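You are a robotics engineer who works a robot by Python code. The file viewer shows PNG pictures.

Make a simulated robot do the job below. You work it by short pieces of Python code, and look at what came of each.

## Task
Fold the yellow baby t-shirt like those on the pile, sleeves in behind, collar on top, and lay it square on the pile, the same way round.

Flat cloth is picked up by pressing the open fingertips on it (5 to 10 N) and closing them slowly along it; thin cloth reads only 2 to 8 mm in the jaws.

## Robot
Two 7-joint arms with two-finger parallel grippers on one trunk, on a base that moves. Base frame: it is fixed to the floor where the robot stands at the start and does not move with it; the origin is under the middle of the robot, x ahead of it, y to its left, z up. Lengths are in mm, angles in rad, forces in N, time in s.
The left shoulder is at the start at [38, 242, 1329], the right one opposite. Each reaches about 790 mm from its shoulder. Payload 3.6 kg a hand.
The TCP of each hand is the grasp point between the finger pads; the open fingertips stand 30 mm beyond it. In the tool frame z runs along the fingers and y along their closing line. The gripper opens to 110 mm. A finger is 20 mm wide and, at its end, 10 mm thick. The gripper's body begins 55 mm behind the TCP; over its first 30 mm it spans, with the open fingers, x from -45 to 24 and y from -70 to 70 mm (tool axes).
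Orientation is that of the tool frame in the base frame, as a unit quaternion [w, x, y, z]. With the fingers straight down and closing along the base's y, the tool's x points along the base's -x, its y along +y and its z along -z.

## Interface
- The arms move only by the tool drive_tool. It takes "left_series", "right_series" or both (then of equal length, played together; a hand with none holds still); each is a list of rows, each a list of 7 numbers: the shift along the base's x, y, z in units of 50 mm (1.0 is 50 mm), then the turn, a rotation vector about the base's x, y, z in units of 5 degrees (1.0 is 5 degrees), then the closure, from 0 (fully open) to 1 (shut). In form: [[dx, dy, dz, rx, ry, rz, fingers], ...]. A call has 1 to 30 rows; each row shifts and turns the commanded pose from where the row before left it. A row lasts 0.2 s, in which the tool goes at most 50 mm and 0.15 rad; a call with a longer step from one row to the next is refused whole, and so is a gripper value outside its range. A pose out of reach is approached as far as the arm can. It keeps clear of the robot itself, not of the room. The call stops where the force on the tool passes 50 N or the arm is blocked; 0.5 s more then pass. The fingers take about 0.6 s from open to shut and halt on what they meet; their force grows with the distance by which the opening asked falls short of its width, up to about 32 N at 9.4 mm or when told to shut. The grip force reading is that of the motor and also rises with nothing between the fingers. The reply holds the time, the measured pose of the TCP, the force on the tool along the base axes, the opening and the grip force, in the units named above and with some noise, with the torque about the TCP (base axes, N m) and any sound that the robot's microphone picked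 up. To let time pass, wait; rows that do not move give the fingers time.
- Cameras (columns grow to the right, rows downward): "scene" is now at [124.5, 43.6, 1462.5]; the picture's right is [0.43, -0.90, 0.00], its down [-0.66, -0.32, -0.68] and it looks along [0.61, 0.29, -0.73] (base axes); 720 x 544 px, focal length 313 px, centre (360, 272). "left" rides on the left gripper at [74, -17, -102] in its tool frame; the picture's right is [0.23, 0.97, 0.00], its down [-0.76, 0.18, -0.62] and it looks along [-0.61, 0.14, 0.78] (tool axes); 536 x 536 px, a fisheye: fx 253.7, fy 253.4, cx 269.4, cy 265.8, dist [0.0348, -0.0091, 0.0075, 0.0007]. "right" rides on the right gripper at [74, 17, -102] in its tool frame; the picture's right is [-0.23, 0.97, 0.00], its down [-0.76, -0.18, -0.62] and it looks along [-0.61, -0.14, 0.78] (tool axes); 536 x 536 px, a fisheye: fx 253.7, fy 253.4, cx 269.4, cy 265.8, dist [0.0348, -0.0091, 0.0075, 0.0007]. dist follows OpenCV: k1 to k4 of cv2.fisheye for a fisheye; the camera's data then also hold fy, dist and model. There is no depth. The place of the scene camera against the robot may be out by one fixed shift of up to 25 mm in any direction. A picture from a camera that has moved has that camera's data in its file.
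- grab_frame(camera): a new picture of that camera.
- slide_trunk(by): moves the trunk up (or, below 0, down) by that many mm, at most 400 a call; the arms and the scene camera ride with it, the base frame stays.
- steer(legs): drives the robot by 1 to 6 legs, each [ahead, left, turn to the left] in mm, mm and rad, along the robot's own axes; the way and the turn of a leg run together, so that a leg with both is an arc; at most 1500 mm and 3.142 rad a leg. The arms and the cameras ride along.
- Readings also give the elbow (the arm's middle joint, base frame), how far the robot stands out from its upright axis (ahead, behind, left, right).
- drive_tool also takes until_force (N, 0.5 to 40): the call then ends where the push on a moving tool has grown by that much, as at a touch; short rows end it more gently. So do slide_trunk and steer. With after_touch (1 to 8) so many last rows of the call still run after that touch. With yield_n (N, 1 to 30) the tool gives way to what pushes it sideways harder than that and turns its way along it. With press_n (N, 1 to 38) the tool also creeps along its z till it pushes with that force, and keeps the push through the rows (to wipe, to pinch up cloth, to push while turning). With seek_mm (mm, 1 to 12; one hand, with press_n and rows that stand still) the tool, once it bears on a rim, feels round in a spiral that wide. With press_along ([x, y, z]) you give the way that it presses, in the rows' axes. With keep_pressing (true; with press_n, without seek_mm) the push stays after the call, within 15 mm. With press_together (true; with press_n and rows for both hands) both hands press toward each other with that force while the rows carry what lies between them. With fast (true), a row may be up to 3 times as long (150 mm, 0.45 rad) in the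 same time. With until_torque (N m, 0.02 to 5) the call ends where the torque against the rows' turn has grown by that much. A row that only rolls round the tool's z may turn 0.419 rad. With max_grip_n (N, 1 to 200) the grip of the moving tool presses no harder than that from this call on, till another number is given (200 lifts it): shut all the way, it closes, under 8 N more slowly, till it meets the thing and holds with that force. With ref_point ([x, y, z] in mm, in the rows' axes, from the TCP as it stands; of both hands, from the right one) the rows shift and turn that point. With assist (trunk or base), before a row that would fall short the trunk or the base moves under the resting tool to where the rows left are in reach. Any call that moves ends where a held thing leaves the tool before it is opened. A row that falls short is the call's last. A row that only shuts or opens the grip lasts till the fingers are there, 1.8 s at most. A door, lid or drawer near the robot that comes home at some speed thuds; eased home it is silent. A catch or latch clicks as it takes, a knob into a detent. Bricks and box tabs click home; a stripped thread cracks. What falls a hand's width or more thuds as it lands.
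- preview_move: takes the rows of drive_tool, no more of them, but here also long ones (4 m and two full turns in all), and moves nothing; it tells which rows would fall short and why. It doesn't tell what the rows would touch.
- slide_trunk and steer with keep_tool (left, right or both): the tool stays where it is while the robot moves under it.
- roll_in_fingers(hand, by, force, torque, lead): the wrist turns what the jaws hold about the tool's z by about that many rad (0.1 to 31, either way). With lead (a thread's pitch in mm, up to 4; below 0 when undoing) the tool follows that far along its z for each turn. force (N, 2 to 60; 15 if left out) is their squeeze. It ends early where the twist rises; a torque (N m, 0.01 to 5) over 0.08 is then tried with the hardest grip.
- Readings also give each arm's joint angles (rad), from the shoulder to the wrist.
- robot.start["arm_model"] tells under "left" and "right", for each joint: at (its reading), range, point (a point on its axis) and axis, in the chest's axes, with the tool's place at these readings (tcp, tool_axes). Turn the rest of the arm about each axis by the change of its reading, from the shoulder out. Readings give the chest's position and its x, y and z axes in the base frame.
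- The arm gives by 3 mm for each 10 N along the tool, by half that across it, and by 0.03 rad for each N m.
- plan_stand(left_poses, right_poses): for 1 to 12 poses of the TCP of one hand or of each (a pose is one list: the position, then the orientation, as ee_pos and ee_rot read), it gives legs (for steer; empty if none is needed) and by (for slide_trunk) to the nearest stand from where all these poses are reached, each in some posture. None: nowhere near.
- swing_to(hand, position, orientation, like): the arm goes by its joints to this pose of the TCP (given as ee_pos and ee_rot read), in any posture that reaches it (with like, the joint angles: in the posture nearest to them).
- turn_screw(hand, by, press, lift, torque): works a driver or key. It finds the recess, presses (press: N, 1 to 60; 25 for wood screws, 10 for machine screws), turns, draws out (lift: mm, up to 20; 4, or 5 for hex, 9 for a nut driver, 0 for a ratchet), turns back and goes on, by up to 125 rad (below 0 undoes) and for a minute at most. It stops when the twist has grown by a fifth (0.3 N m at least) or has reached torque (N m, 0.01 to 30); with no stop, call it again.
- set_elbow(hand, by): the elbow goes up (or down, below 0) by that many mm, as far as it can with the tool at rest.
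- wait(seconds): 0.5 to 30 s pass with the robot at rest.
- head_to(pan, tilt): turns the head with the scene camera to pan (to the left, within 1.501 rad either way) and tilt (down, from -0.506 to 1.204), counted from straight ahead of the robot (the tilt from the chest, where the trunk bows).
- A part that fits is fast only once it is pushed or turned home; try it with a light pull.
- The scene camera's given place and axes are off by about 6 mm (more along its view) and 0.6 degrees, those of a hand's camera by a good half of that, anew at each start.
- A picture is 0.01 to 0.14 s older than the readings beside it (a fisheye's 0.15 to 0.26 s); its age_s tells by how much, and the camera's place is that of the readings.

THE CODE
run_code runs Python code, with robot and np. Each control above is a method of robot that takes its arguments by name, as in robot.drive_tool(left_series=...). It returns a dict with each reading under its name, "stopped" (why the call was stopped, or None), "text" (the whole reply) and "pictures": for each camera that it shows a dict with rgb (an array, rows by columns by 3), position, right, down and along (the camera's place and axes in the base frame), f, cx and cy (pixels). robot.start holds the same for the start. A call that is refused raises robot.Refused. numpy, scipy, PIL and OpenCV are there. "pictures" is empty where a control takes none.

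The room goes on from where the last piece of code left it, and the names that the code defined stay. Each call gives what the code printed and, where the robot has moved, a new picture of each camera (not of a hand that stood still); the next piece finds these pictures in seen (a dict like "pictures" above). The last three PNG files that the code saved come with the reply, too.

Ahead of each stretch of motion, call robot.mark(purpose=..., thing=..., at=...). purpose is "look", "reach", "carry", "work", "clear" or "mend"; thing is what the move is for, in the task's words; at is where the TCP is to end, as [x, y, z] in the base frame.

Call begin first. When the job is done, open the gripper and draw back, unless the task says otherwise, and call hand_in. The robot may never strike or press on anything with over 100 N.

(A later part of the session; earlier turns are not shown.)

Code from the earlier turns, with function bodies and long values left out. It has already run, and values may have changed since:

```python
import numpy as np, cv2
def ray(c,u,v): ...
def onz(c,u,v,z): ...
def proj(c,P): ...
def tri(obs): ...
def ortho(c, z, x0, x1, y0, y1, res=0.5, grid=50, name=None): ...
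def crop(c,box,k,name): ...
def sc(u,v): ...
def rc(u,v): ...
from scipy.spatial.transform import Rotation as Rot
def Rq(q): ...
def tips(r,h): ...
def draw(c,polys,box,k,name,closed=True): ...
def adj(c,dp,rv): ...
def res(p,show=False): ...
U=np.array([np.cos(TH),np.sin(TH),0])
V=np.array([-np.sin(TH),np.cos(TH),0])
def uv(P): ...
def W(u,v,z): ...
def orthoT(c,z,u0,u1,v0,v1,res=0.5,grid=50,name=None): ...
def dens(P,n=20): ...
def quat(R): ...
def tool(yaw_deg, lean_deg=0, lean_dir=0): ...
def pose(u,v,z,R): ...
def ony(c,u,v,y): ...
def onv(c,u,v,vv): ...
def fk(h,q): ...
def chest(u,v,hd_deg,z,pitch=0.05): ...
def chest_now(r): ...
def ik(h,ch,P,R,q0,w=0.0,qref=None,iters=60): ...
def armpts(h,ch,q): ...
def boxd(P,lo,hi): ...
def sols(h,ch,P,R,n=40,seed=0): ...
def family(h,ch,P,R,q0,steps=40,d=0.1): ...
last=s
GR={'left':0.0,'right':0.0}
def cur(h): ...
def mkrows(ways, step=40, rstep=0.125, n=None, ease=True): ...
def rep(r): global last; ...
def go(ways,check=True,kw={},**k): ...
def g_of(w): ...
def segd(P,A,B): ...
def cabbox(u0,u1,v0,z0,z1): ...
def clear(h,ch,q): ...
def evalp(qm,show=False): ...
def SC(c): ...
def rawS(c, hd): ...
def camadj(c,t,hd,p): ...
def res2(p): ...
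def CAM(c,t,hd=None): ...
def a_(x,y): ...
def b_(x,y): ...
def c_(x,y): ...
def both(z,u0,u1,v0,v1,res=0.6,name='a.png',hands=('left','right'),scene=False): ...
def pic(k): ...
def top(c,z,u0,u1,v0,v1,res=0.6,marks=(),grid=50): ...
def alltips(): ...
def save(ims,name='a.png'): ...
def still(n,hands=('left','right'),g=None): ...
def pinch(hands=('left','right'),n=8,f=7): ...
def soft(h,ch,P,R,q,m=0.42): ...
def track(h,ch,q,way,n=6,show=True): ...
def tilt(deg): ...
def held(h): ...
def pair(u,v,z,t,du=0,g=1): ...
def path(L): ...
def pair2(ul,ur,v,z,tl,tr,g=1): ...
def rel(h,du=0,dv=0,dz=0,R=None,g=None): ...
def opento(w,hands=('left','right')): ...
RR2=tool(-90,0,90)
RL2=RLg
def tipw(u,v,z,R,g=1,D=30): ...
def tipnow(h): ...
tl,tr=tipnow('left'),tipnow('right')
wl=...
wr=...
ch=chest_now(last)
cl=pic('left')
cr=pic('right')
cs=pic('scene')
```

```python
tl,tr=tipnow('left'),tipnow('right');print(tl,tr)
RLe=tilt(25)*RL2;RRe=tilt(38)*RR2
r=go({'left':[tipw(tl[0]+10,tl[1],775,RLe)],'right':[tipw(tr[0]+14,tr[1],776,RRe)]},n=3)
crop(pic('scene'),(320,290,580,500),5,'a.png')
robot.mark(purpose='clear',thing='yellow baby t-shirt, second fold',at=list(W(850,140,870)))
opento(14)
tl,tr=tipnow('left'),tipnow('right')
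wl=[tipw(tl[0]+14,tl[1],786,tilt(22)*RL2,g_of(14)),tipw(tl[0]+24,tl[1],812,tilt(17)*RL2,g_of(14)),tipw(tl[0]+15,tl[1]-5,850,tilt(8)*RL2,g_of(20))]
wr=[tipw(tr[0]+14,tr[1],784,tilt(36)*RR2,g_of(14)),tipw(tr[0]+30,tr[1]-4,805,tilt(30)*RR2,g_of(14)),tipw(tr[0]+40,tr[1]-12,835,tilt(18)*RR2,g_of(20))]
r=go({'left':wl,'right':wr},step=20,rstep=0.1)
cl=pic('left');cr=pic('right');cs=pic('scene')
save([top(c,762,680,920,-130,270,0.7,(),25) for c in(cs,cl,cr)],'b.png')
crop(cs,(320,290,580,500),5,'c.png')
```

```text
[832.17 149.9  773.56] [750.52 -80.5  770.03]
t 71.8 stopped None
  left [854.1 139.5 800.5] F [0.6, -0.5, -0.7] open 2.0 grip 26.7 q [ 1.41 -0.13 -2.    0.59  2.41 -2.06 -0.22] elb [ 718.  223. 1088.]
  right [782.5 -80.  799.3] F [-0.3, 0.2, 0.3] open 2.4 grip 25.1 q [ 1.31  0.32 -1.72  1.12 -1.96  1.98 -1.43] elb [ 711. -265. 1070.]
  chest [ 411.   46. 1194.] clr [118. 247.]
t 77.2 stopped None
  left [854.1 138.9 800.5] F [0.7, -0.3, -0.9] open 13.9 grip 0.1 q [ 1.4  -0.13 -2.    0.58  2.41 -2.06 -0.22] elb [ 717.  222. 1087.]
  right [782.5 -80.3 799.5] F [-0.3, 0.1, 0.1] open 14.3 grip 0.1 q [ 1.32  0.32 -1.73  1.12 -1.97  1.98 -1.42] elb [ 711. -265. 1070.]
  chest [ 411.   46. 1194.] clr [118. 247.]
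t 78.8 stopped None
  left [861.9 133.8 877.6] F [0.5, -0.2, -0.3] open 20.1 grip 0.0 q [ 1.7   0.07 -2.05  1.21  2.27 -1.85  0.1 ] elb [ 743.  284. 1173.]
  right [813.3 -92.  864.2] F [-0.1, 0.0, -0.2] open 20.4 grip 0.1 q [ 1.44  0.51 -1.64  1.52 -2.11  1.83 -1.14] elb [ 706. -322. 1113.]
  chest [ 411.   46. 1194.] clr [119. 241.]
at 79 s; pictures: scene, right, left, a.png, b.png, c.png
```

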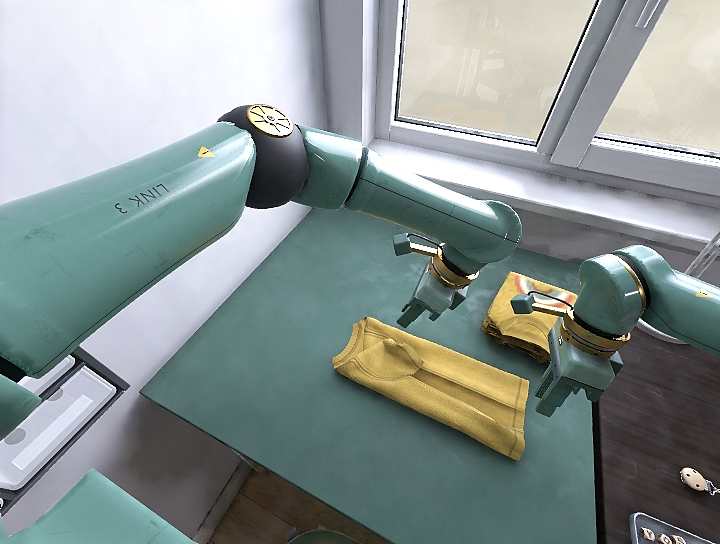

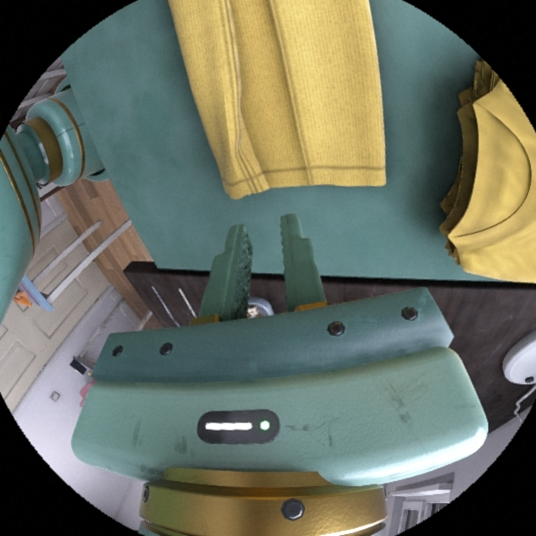

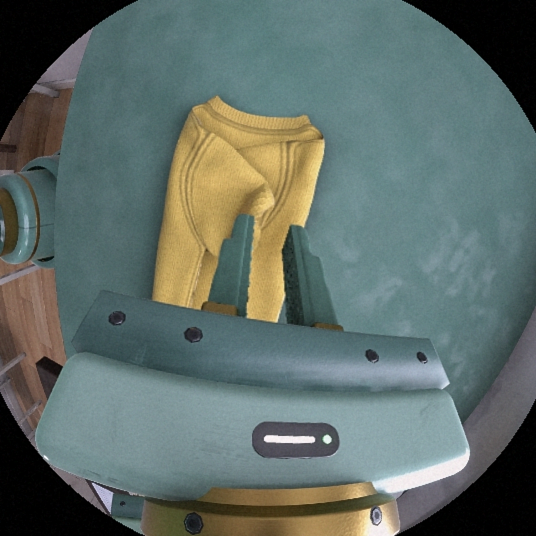

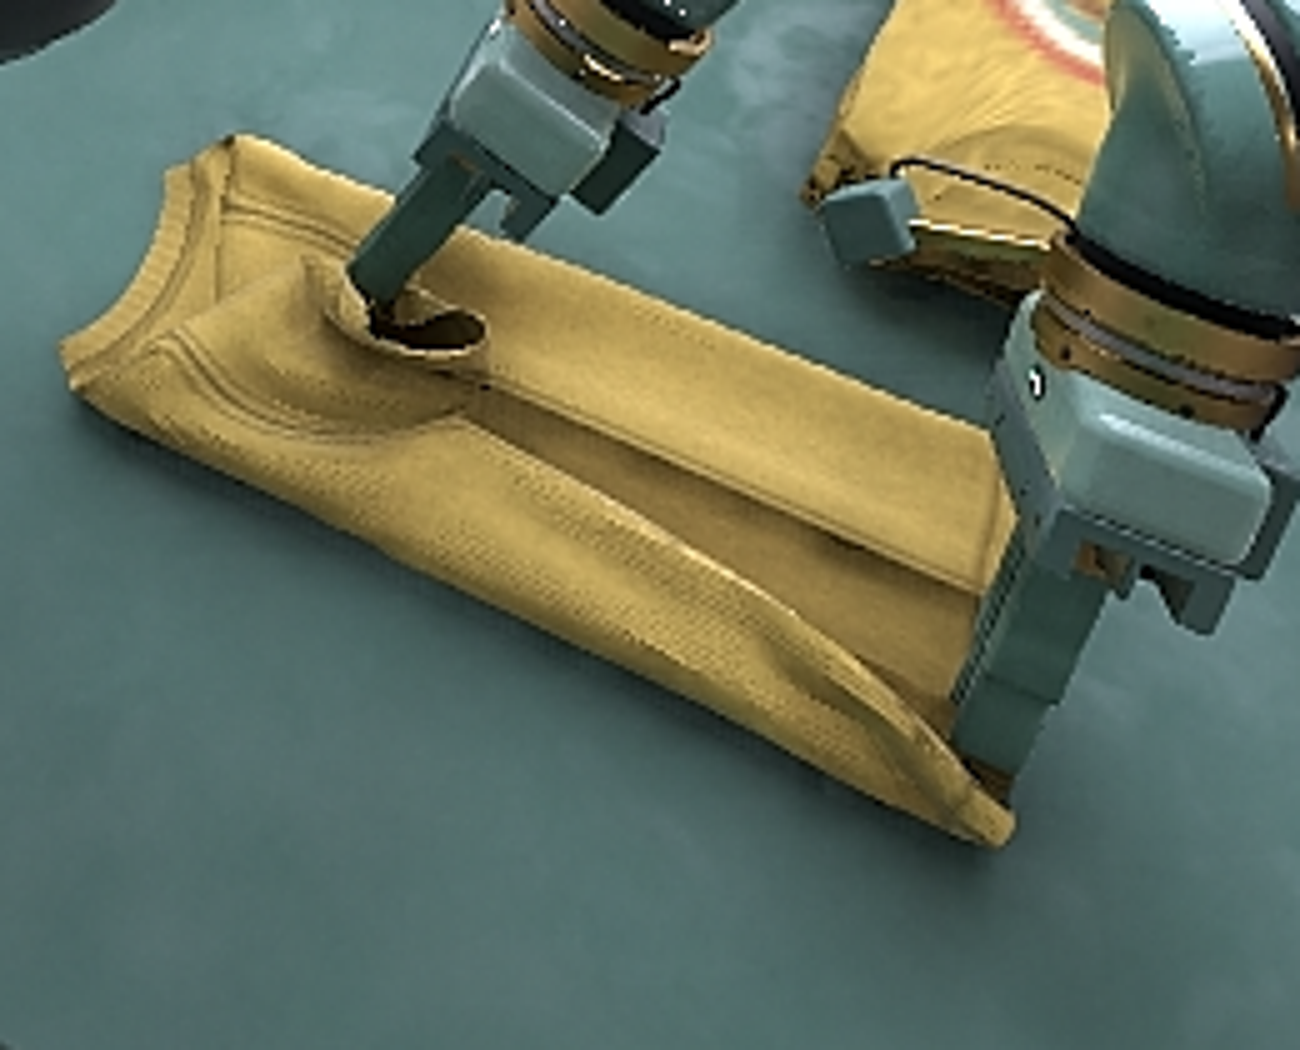

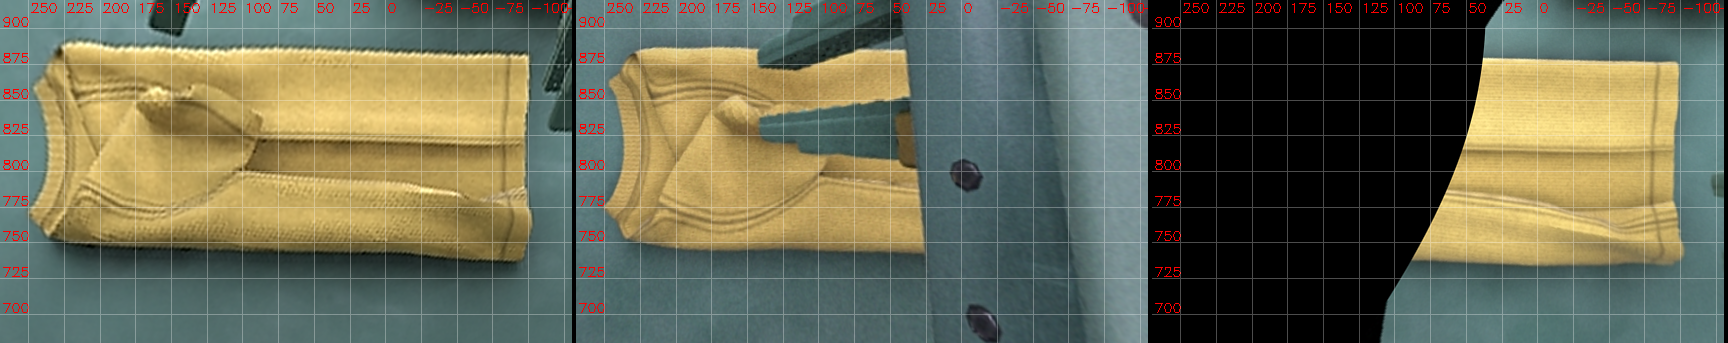

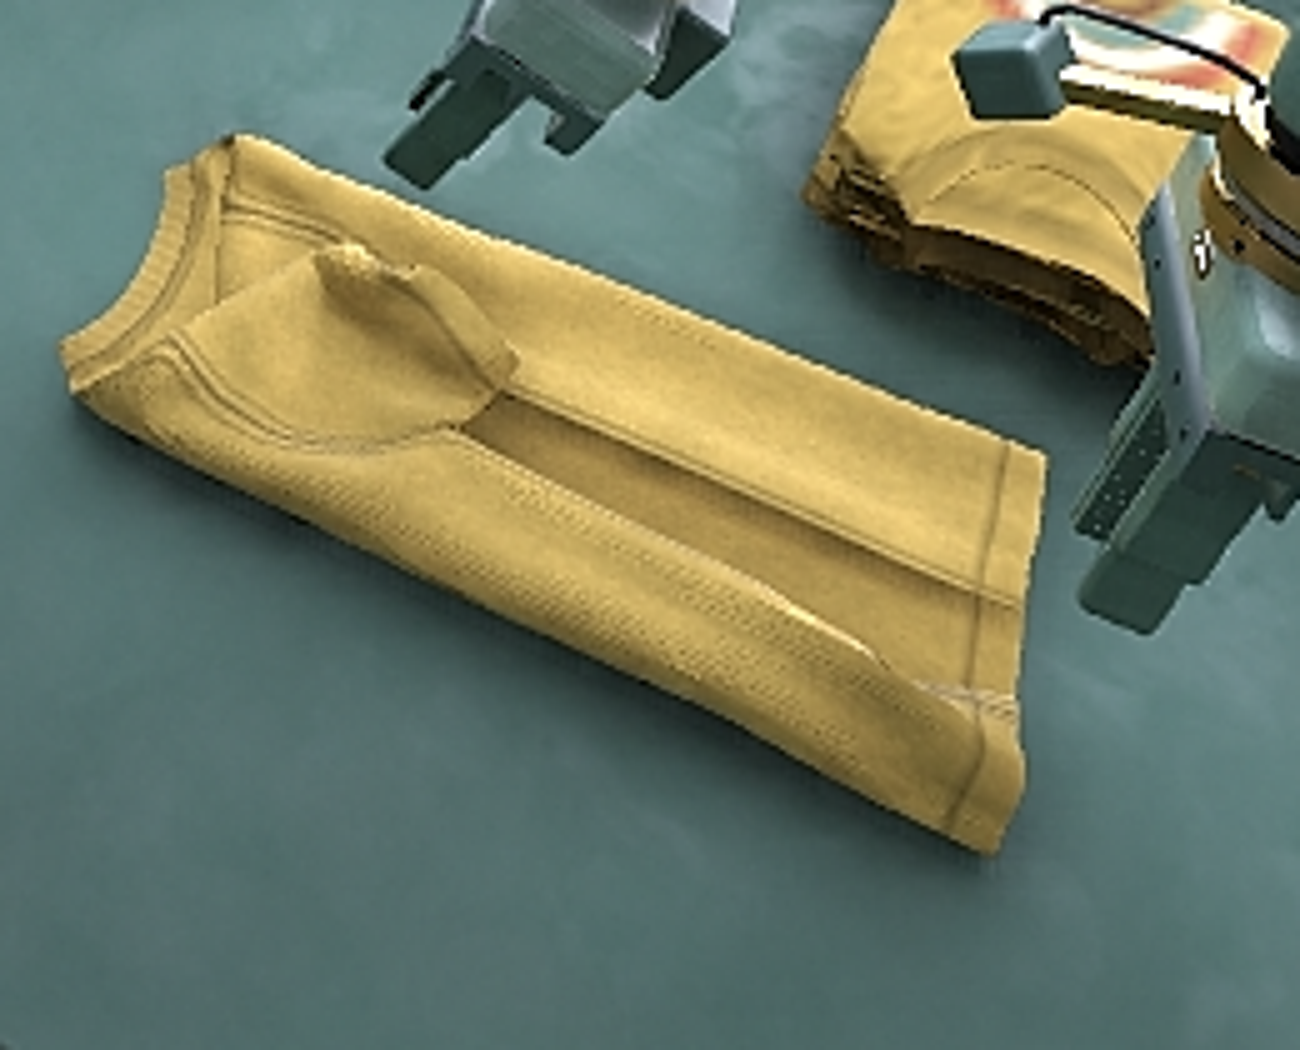

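```python
print(last['chest axes'],last['chest position'],last['trunk travel left (down, up)'],last['stands out'])
print('pitch',np.degrees(np.arccos(last['chest axes'][2][2])))
for u in(1000,1030,1060,1080,1100):
  for t in(0,-15):
    R=tilt(t)*tool(-90);P=tipw(u,-91,826,R)[0]
    print(u,t,robot.plan_stand(right_poses=[list(P)+quat(R)])['text'].replace('\n',' '),'|',robot.preview_move(right_series=[list((P-cur('right')[0])/50)+list(np.degrees((R*cur('right')[1].inv()).as_rotvec())/5)+[0.8]])['text'].replace('\n',' ')[:330])
```

```text
[[0.9653, 0.2196, -0.1417], [-0.2218, 0.9751, 0.0], [0.1382, 0.0314, 0.9899]] [391.2, 135.6, 1193.8] [-308.0, 455.0] [580.0, 300.0, 320.0, 440.0]
pitch 8.1501298305834
1000 0 legs: [] by: -300.0 | every row is in reach
1000 -15 legs: [] by: -200.0 | every row is in reach
1030 0 legs: [[75.0, 75.0, 0.0]] by: -100.0 | right hand would fall short: row 1 (row 1: the arm is stretched; short by 32.0 mm and 0.052 rad; the last pose is in reach with the trunk moved by -150.0 mm; with assist the robot looks for a place from which the rows are in reach)
1030 -15 legs: [] by: -200.0 | every row is in reach
1060 0 legs: [[75.0, 75.0, 0.0], [0.0, 0.0, 0.262]] by: -100.0 | right hand would fall short: row 1 (row 1: the arm is stretched; short by 70.0 mm and 0.087 rad; the last pose is in reach with the trunk moved by -100.0 mm; with assist the robot looks for a place from which the rows are in reach)
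1060 -15 legs: [] by: -300.0 | every row is in reach
1080 0 legs: [[75.0, 75.0, 0.0], [0.0, 0.0, 0.262]] by: -100.0 | right hand would fall short: row 1 (row 1: the arm is stretched; short by 94.0 mm and 0.105 rad; the last pose is in reach with the trunk moved by -150.0 mm; with assist the robot looks for a place from which the rows are in reach)
1080 -15 legs: [[75.0, 75.0, 0.0]] by: -100.0 | right hand would fall short: row 1 (row 1: the arm is stretched; short by 30.0 mm and 0.07 rad; the last pose is in reach with the trunk moved by -150.0 mm; with assist the robot looks for a place from which the rows are in reach)
1100 0 legs: [[75.0, 75.0, 0.0], [0.0, 0.0, 0.524]] by: -100.0 | right hand would fall short: row 1 (row 1: the arm is stretched; short by 117.0 mm and 0.122 rad; the last pose is in reach with the trunk moved by -200.0 mm; with assist the robot looks for a place from which the rows are in reach)
1100 -15 legs: [[0.0, 0.0, 0.524]] by: -100.0 | right hand would fall short: row 1 (row 1: the arm is stretched; short by 58.0 mm and 0.105 rad; the last pose is in reach with the trunk moved by -200.0 mm; with assist the robot looks for a place from which the rows are in reach)
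at 79 s; pictures: scene
```

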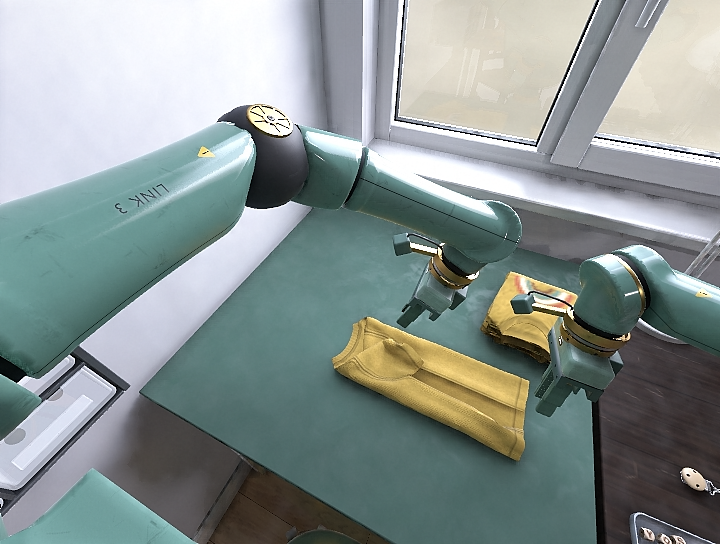

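```python
def side(deg): return Rot.from_rotvec(U*np.radians(deg))  # +: fingers point to the left (+v)
print(side(20).apply([0,0,-1])@V)
RLh=tool(0,20,0);RRh=tool(-180,0,0)
def hp(v,z,sd,g,ul=757,ur=848): return {'left':tipw(ul,v,z,side(sd)*RLh,g),'right':tipw(ur,v,z,side(sd)*RRh,g)}
app={'left':[tipw(790,60,850,tool(-55,14,50),g_of(35)),tipw(757,-45,820,side(6)*tool(-10,20,0),g_of(48)),tipw(757,-81,782,side(4)*RLh,g_of(48))],
     'right':[tipw(825,-100,835,tool(-125,8,180),g_of(35)),tipw(848,-88,815,side(3)*tool(-172),g_of(48)),tipw(848,-81,782,side(4)*RRh,g_of(48))]}
fold=path([hp(-81,757,4,1),hp(-80,815,0,1),hp(-65,880,-8,1),hp(-10,850,-15,1),hp(45,785,-18,1)])
ch=chest_now(last)
QQ={}
for h in('left','right'):
    q=last[h+'_joint angles'];QQ[h]=[]
    for w in app[h]+fold[h]: q=track(h,ch,q,[w]);QQ[h].append(q)
def mind(ql,qr):
    A=armpts('left',ch,ql);B=armpts('right',ch,qr)
    f=lambda A:np.concatenate([np.linspace(A[i],A[i+1],8) for i in range(3,6)])
    return np.linalg.norm(f(A)[:,None]-f(B)[None],axis=2).min()
print([round(mind(a,b)) for a,b in zip(QQ['left'],QQ['right'])])
print(robot.preview_move(**mkrows(app))['text'])
allw={h:app[h]+fold[h] for h in app};rows=mkrows(allw,step=48,rstep=0.145,ease=False);print(len(rows['left_series']));print(robot.preview_move(**rows)['text'])
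```

```text
0.3420201433256686
   left [785.  54. 879.] [ 1.84  0.   -2.13  1.7   1.9  -1.43  1.15] err 0.000 elb [ 742.  265. 1216.] clr [120. 239.]
   left [747. -48. 848.] [ 1.5  -0.18 -1.92  1.57  1.58 -1.76  2.24] err 0.000 elb [ 724.  204. 1118.] clr [125. 247.]
   left [747. -83. 810.] [ 1.14 -0.22 -1.69  1.37  1.3  -1.93  2.28] err 0.000 elb [ 680.  191. 1028.] clr [116. 247.]
   left [747. -83. 785.] [ 1.02 -0.22 -1.62  1.31  1.16 -1.92  2.19] err 0.000 elb [658. 191. 999.] clr [114. 247.]
   left [747. -80. 843.] [ 1.08 -0.16 -1.54  1.51  1.29 -2.06  2.3 ] err 0.000 elb [ 676.  209. 1014.] clr [110. 247.]
   left [747. -61. 908.] [ 1.19 -0.03 -1.47  1.78  1.41 -2.08  2.4 ] err 0.000 elb [ 702.  249. 1040.] clr [101. 247.]
   left [747.  -3. 877.] [ 1.07  0.23 -1.45  1.98  1.2  -1.87  2.26] err 0.000 elb [ 682.  330. 1009.] clr [ 63. 205.]
   left [747.  54. 812.] [ 0.94  0.44 -1.49  2.    0.94 -1.55  2.06] err 0.000 elb [643. 396. 987.] clr [ 23. 139.]
   right [ 829. -100.  865.] [ 1.39  0.56 -1.56  1.62 -2.3   1.81 -0.46] err 0.000 elb [ 697. -337. 1102.] clr 
   right [848. -90. 845.] [ 1.26  0.56 -1.44  1.62 -2.46  1.73  0.39] err 0.000 elb [ 685. -336. 1071.] clr 
   right [848. -83. 812.] [ 1.21  0.53 -1.46  1.56 -2.45  1.62  0.55] err 0.000 elb [ 682. -327. 1057.] clr 
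   right [848. -83. 787.] [ 1.18  0.51 -1.48  1.5  -2.45  1.56  0.55] err 0.000 elb [ 680. -321. 1047.] clr 
   right [848. -80. 845.] [ 1.32  0.51 -1.52  1.6  -2.45  1.73  0.58] err 0.000 elb [ 697. -322. 1083.] clr 
   right [848. -61. 910.] [ 1.51  0.41 -1.6   1.62 -2.45  1.96  0.58] err 0.000 elb [ 723. -293. 1132.] clr 
   right [848.  -2. 879.] [ 1.52  0.15 -1.72  1.39 -2.45  1.97  0.63] err 0.000 elb [ 738. -213. 1127.] clr 
   right [848.  54. 814.] [ 1.4  -0.12 -1.8   1.   -2.45  1.87  0.61] err 0.000 elb [ 720. -128. 1090.] clr 
[154, 152, 146, 145, 148, 148, 148, 148]
every row is in reach
22
every row is in reach
at 79 s; pictures: scene
```

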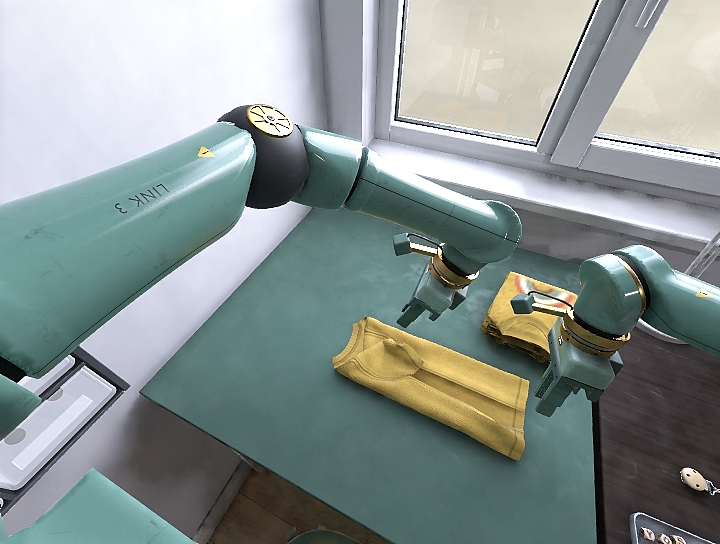

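```python
app['left'][-1]=tipw(757,-81,786,side(4)*RLh,g_of(48));app['right'][-1]=tipw(848,-81,786,side(4)*RRh,g_of(48))
robot.mark(purpose='reach',thing='yellow baby t-shirt, hem corners',at=list(W(848,-83,786)))
r=go(app,step=36)
cl=pic('left');cr=pic('right')
save([top(c,759,700,920,-150,30,0.35,alltips(),25) for c in(cl,cr)])
```

```text
t 83.4 stopped None
  left [745.3 -82.9 813.7] F [-0.4, -0.3, 0.6] open 49.0 grip 0.1 q [ 1.43 -0.3  -1.98  1.38  1.5  -1.63  2.35] elb [ 706.  172. 1101.]
  right [848.3 -83.5 815.8] F [-0.2, 0.4, 0.0] open 48.3 grip 0.1 q [ 1.13  0.52 -1.34  1.56 -2.55  1.72  0.47] elb [ 673. -325. 1042.]
  chest [ 411.   46. 1195.] clr [126. 247.]
at 83 s; pictures: scene, right, left, a.png
```

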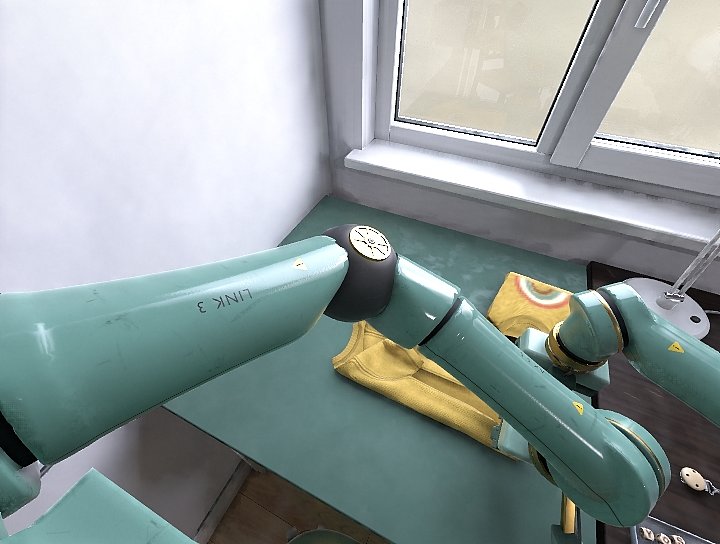

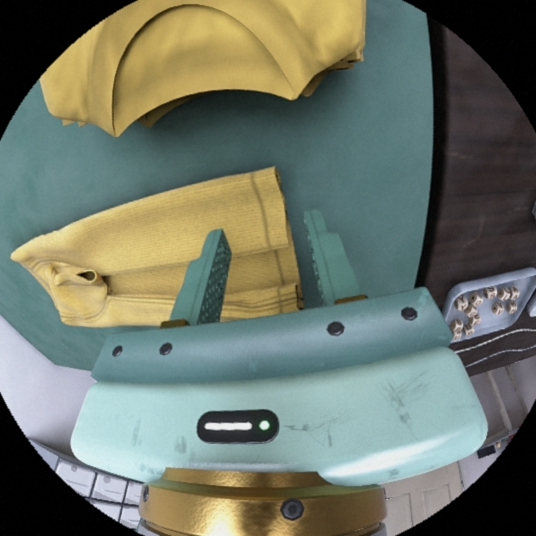

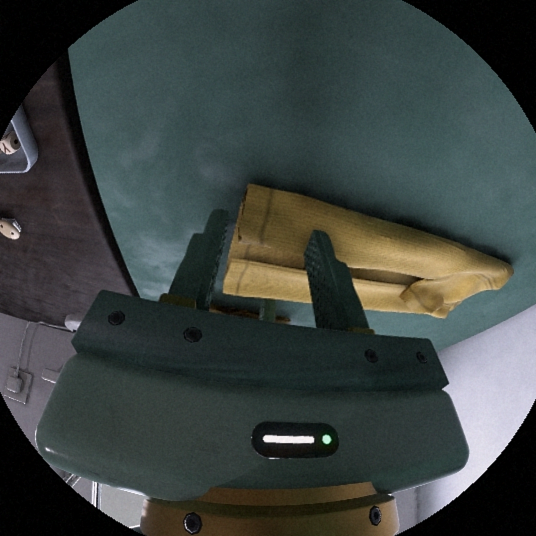

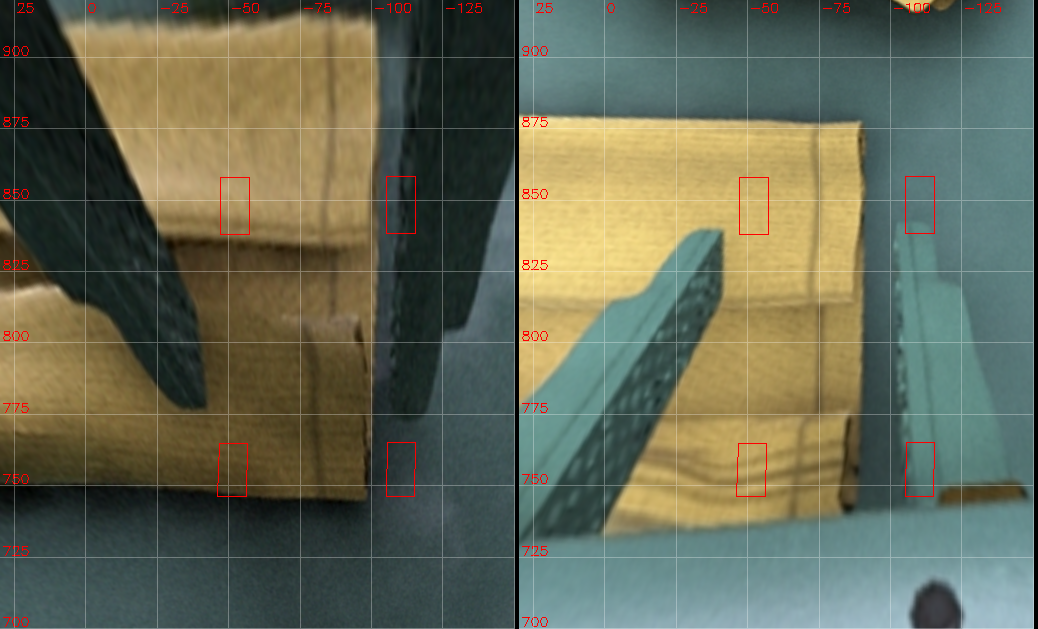

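```python
r=go({'left':[tipw(759,-81,762,side(4)*RLh,g_of(48))],'right':[tipw(848,-76,762,side(4)*RRh,g_of(48))]},n=3)
r=rep(robot.drive_tool(**still(6),press_n=7,press_along=[0,0,-1]))
def tq():
    for h in('left','right'): print(h,'tip',tipnow(h).round(1),'torque uv',uv(np.array(last[h+'_wrist_torque'])).round(3),'F',uv(np.array(last[h+'_contact_force'])).round(1))
tq()
cl=pic('left');cr=pic('right')
crop(cl,(170,150,400,320),5,'a.png');crop(cr,(170,150,400,320),5,'b.png')
```

```text
t 84.5 stopped None
  left [748.9 -83.  790.6] F [-0.4, -0.2, 0.3] open 49.0 grip 0.0 q [ 1.35 -0.3  -1.98  1.31  1.44 -1.61  2.3 ] elb [ 698.  172. 1080.]
  right [847.1 -77.9 792.1] F [-0.2, 0.2, -0.1] open 48.3 grip 0.1 q [ 1.09  0.49 -1.35  1.51 -2.57  1.67  0.49] elb [ 670. -316. 1030.]
  chest [ 411.   47. 1195.] clr [125. 247.]
t 85.9 stopped None
  left [748.8 -83.4 787.1] F [-0.1, -0.1, 7.2] open 49.0 grip 0.2 q [ 1.35 -0.3  -1.99  1.31  1.42 -1.59  2.29] elb [ 697.  172. 1077.]
  right [847.2 -77.9 786.6] F [0.1, 0.1, 5.5] open 48.3 grip 0.2 q [ 1.08  0.48 -1.35  1.5  -2.57  1.66  0.49] elb [ 669. -315. 1027.]
  chest [ 410.   46. 1195.] clr [125. 247.]
left tip [759.1 -81.6 759. ] torque uv [-0.14 -0.1   0.02] F [-0.1 -0.1  7.2]
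right tip [847.4 -75.7 756.7] torque uv [ 0.07 -0.03 -0.04] F [0.1 0.1 5.5]
at 86 s; pictures: scene, right, left, a.png, b.png
```

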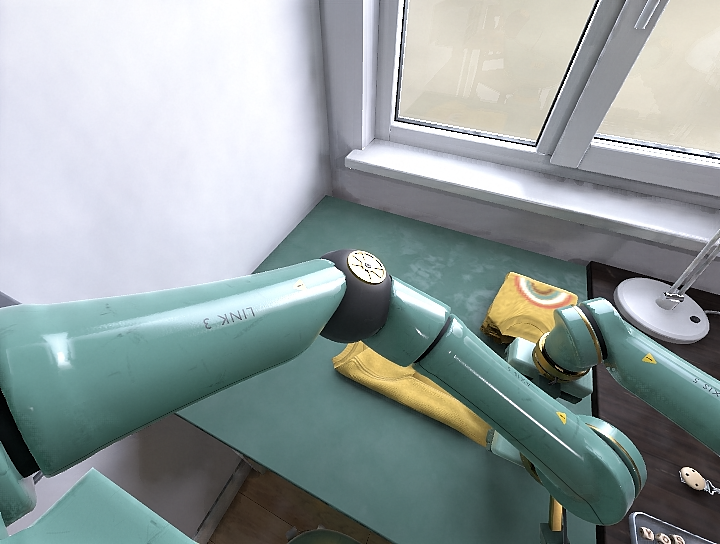

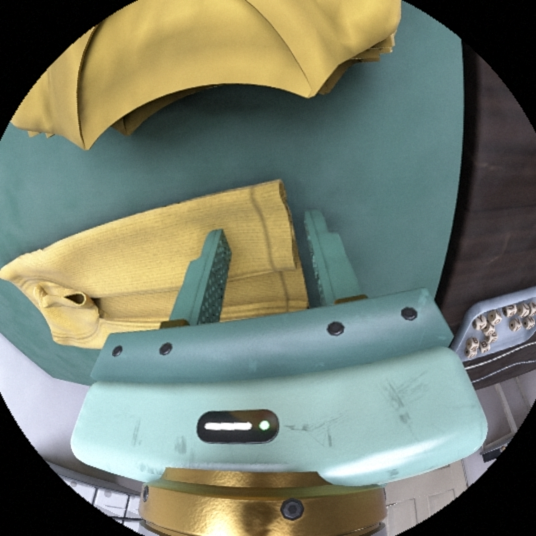

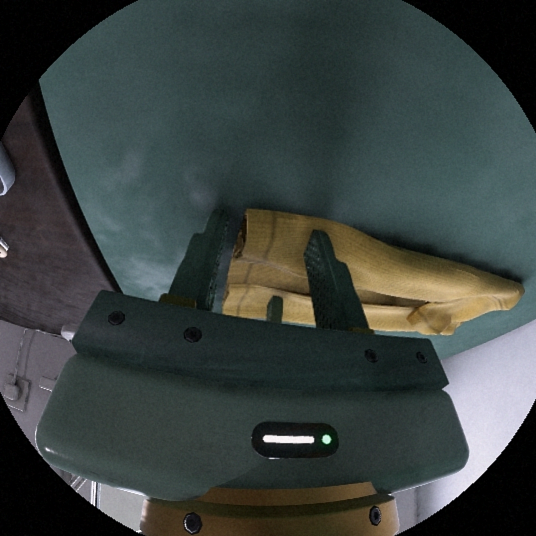

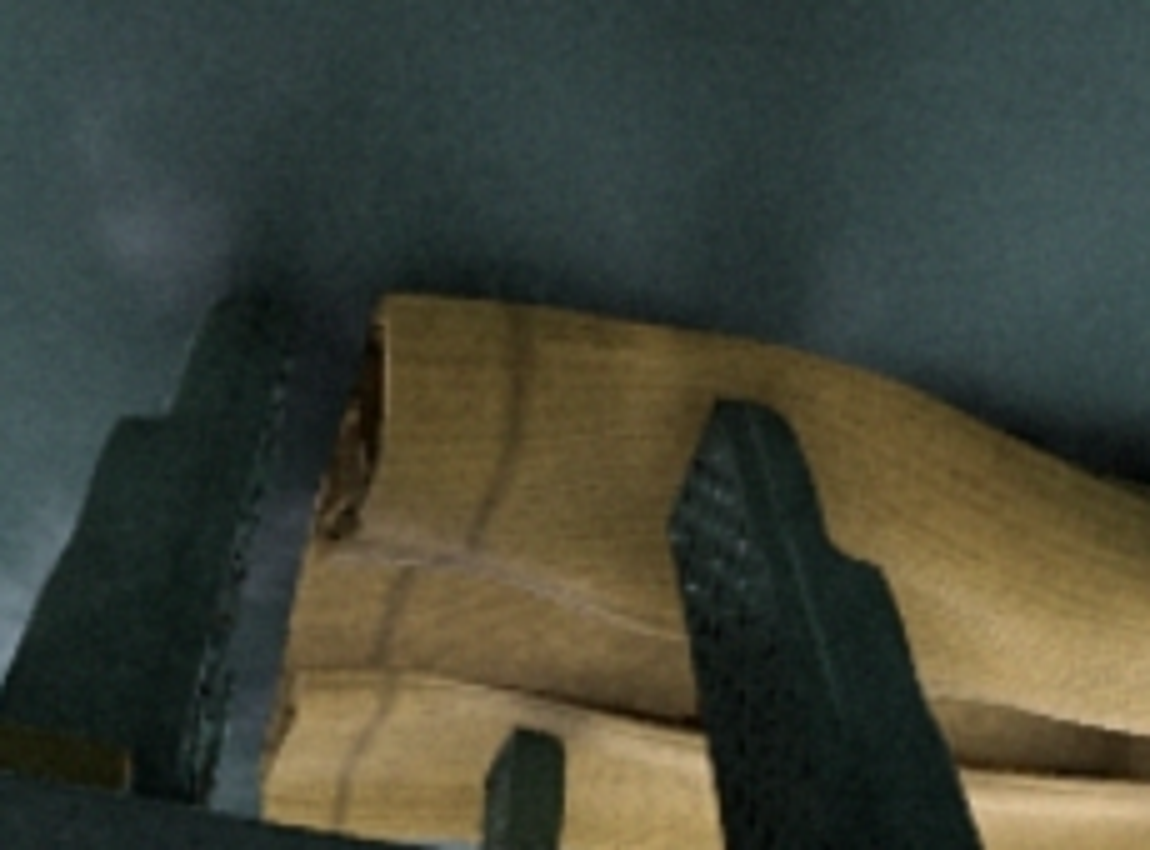

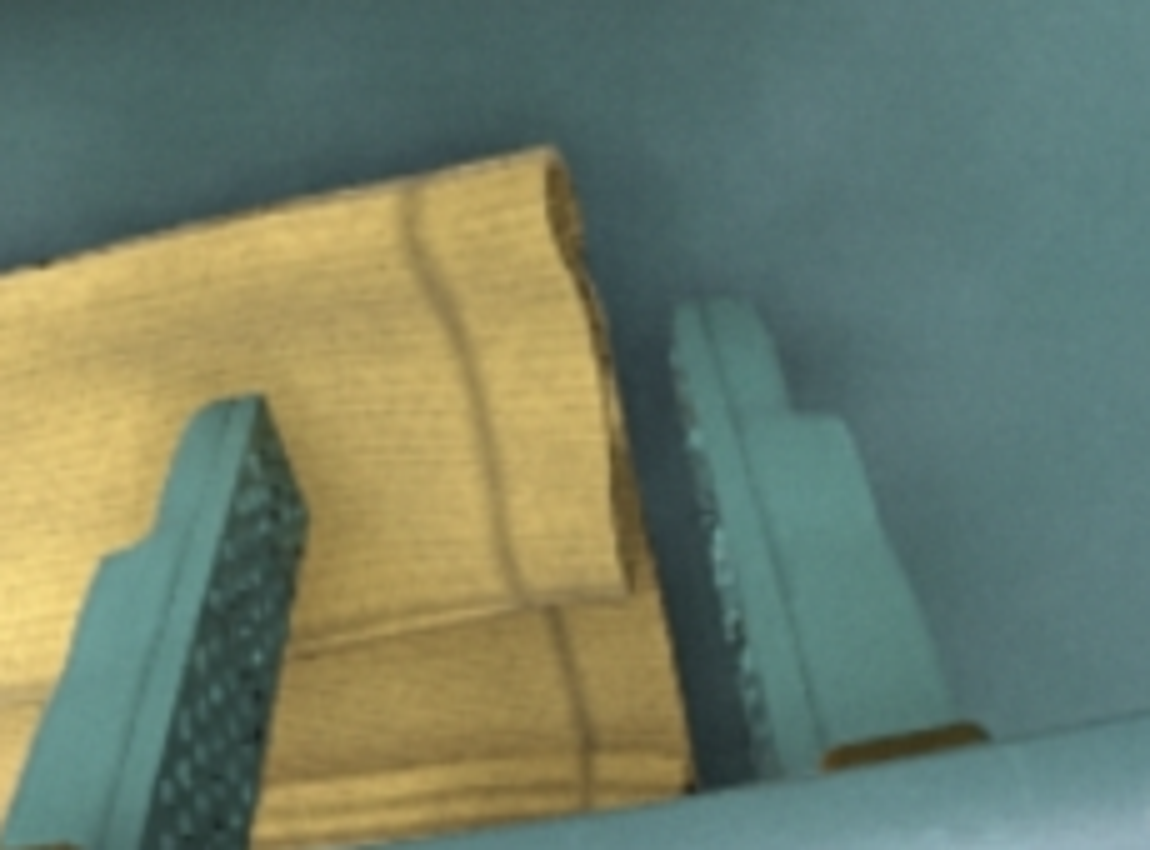

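```python
tl,tr=tipnow('left'),tipnow('right')
gs=[g_of(40),g_of(28),g_of(14),1.0]
wl=[tipw(*tl,side(a)*RLh,g) for a,g in zip([3.5,4.5,7,9],gs)]
wr=[tipw(*tr,side(a)*RRh,g) for a,g in zip([5,6.5,9,11],gs)]
robot.mark(purpose='work',thing='yellow baby t-shirt, pinch the hem',at=list(cur('right')[0]))
rows=mkrows({'left':wl,'right':wr},n=12,ease=False)
for h in rows: rows[h].append([0,0,0,0,0,0,1.0])
r=rep(robot.drive_tool(**rows,press_n=8,press_along=[0,0,-1]));GR['left']=GR['right']=1.0
tq()
cl=pic('left');cr=pic('right')
crop(cl,(170,150,400,320),5,'a.png');crop(cr,(170,150,400,320),5,'b.png')
```

```text
t 88.8 stopped None
  left [748.2 -85.8 787.3] F [-1.4, 0.8, 9.0] open 7.1 grip 9.2 q [ 1.33 -0.37 -2.    1.2   1.5  -1.68  2.26] elb [ 687.  152. 1077.]
  right [847.8 -81.  786.7] F [0.6, 0.4, 10.5] open 8.2 grip 9.3 q [ 1.03  0.53 -1.27  1.51 -2.49  1.56  0.43] elb [ 656. -328. 1020.]
  chest [ 410.   47. 1195.] clr [125. 247.]
left tip [758.6 -81.3 759.5] torque uv [ 0.07 -0.05  0.02] F [-1.2  1.1  9. ]
right tip [847.9 -75.4 757.2] torque uv [ 0.12 -0.06 -0.03] F [ 0.7  0.3 10.5]
at 89 s; pictures: scene, right, left, a.png, b.png
```

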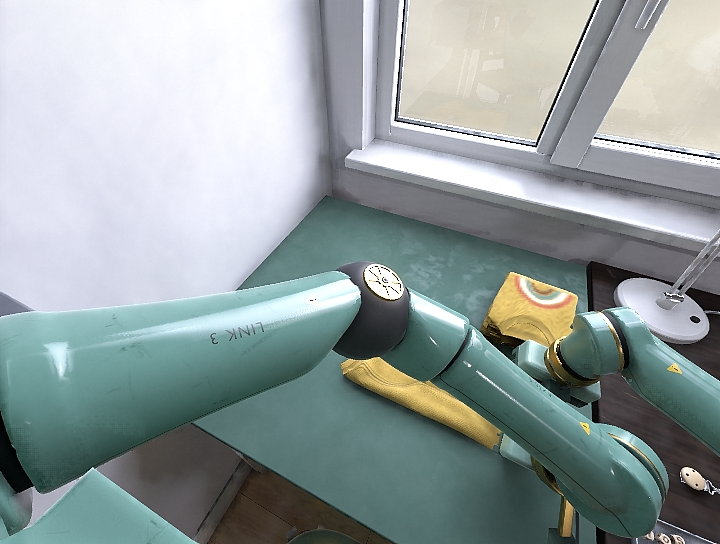

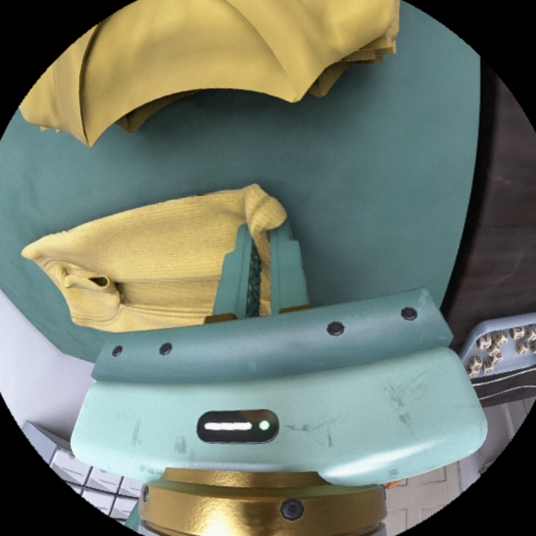

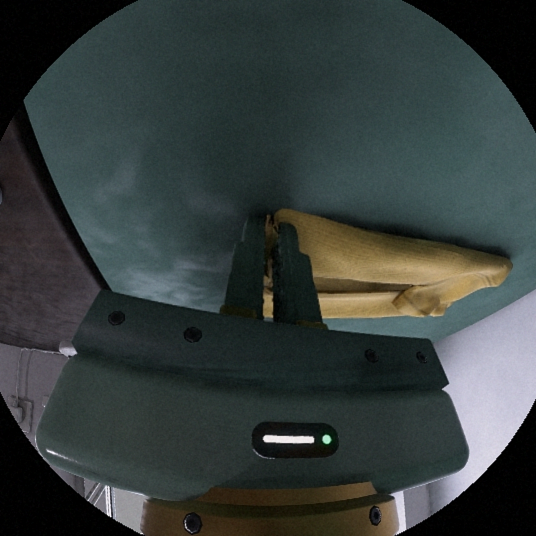

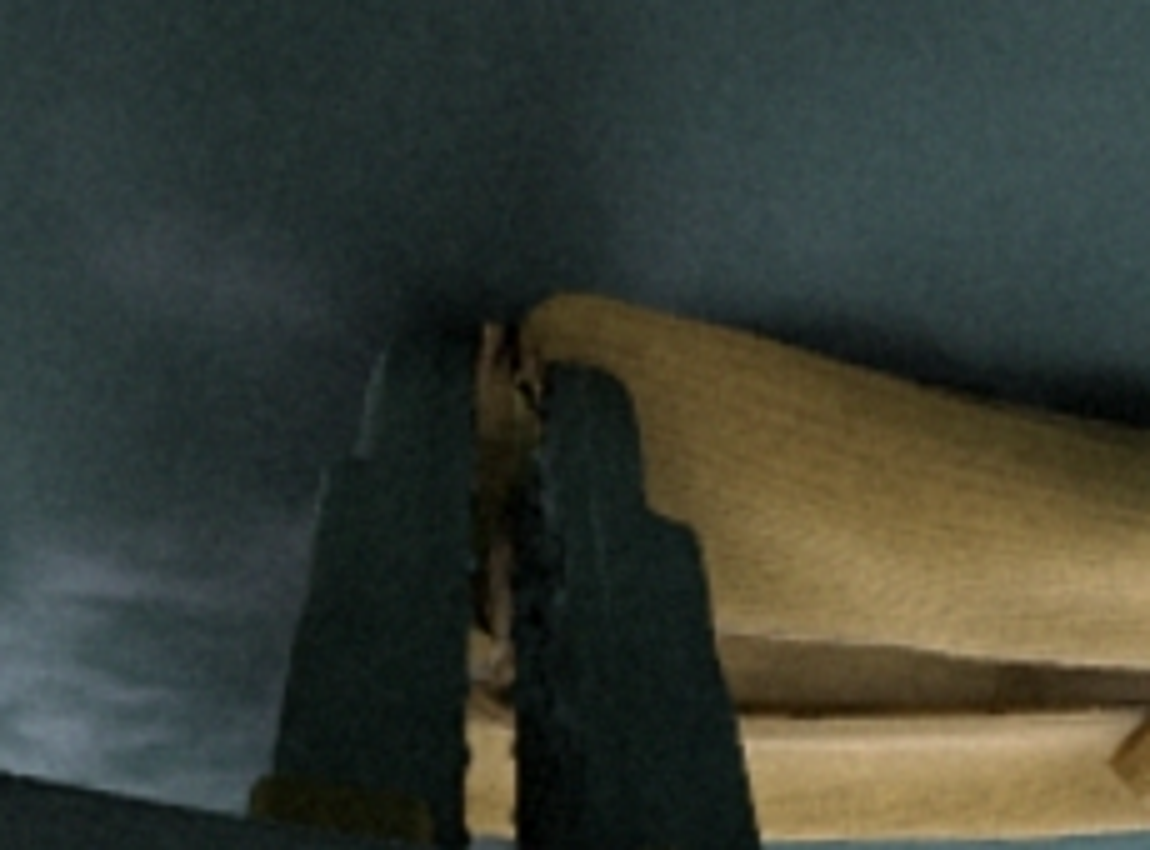

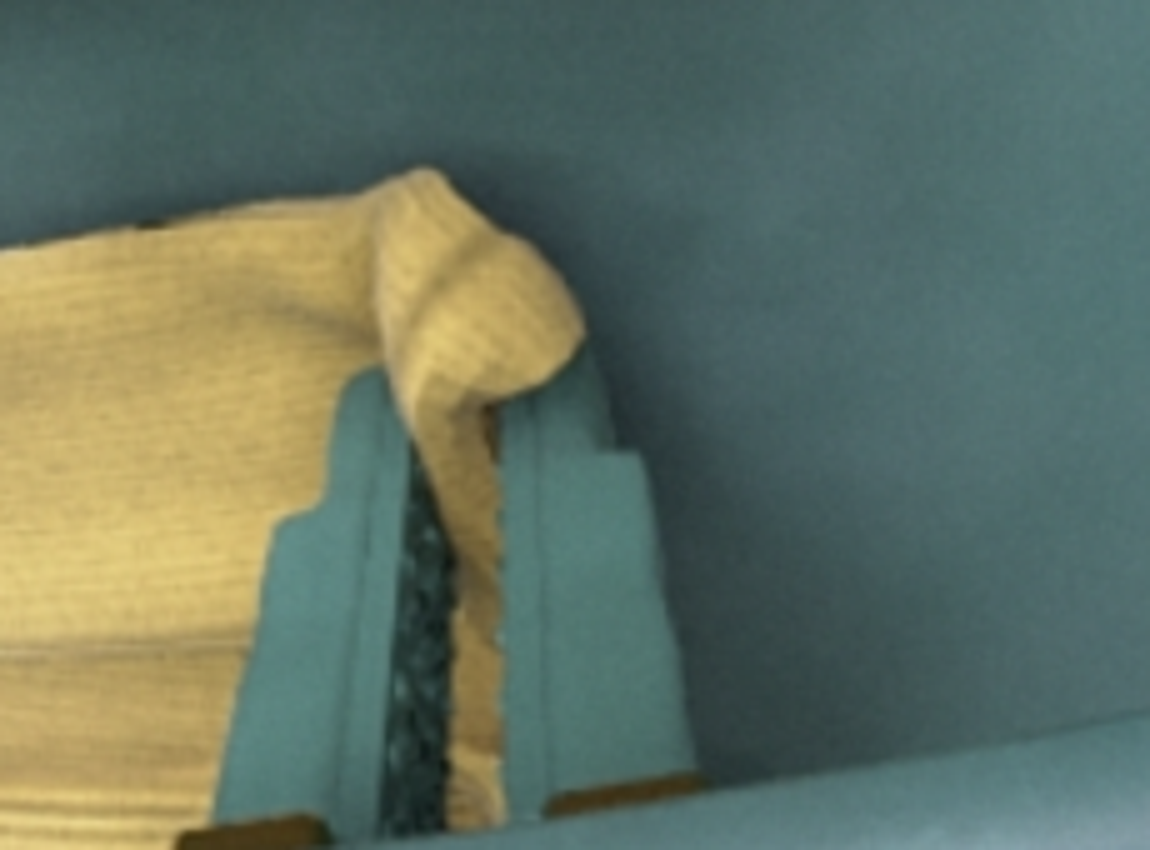

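```python
def soft(h,ch,P,R,q,m=0.42): return q
tl,tr=tipnow('left'),tipnow('right')
def hq(dv,z,sd,g=1): return {'left':tipw(tl[0],tl[1]+dv,z,side(sd)*RLh,g),'right':tipw(tr[0],tr[1]+dv,z,side(sd)*RRh,g)}
lift=path([hq(3,790,7),hq(8,835,2),hq(18,878,-5)])
over=path([hq(70,850,-13),hq(125,790,-18)])
ch=chest_now(last)
for h in('left','right'): track(h,ch,last[h+'_joint angles'],lift[h]+over[h])
robot.mark(purpose='work',thing='yellow baby t-shirt, fold the hem up to the collar',at=list(over['right'][-1][0]))
rows=mkrows(lift,step=16)
for h in rows: rows[h].insert(0,[0,0,0,0,0,0,1.0])
print(robot.preview_move(**rows)['text'])
r=rep(robot.drive_tool(**rows))
cl=pic('left');cr=pic('right');cs=pic('scene')
save([top(c,759,700,920,-130,260,0.7,(),25) for c in(cs,cl,cr)])
```

```text
left [748. -82. 818.] [ 1.41 -0.31 -1.95  1.34  1.54 -1.71  2.32] err 0.000 elb [ 702.  167. 1096.] clr [125. 247.]
   left [748. -74. 863.] [ 1.51 -0.22 -1.88  1.53  1.57 -1.72  2.39] err 0.000 elb [ 720.  195. 1123.] clr [125. 247.]
   left [748. -61. 906.] [ 1.58 -0.09 -1.8   1.73  1.55 -1.68  2.44] err 0.000 elb [ 734.  233. 1145.] clr [123. 247.]
   left [748.  -5. 877.] [ 1.48  0.17 -1.83  1.95  1.28 -1.53  2.42] err 0.000 elb [ 731.  314. 1114.] clr [ 93. 221.]
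   left [748.  52. 817.] [ 1.33  0.39 -1.9   2.    0.96 -1.3   2.31] err 0.000 elb [ 703.  383. 1074.] clr [ 51. 152.]
   right [848. -76. 820.] [ 1.12  0.52 -1.31  1.57 -2.52  1.69  0.47] err 0.000 elb [ 670. -326. 1040.] clr 
   right [848. -68. 865.] [ 1.25  0.49 -1.37  1.62 -2.55  1.85  0.5 ] err 0.000 elb [ 691. -318. 1069.] clr 
   right [848. -55. 908.] [ 1.4   0.42 -1.45  1.62 -2.57  2.03  0.51] err 0.000 elb [ 714. -295. 1105.] clr 
   right [848.   1. 879.] [ 1.41  0.17 -1.57  1.39 -2.63  2.08  0.53] err 0.000 elb [ 729. -217. 1101.] clr 
   right [848.  59. 819.] [ 1.32 -0.13 -1.64  0.98 -2.68  2.    0.51] err 0.000 elb [ 711. -127. 1073.] clr 
every row is in reach
t 91.4 stopped None
  left [749.  -60.5 902.7] F [-0.2, -0.3, 0.0] open 7.1 grip 8.8 q [ 1.51 -0.08 -1.75  1.73  1.54 -1.76  2.44] elb [ 732.  236. 1125.]
  right [847.6 -55.5 904.2] F [-0.2, 0.3, -0.4] open 7.1 grip 4.4 q [ 1.43  0.42 -1.5   1.62 -2.51  1.98  0.55] elb [ 717. -296. 1111.]
  chest [ 411.   46. 1194.] clr [119. 247.]
at 91 s; pictures: scene, right, left, a.png
```

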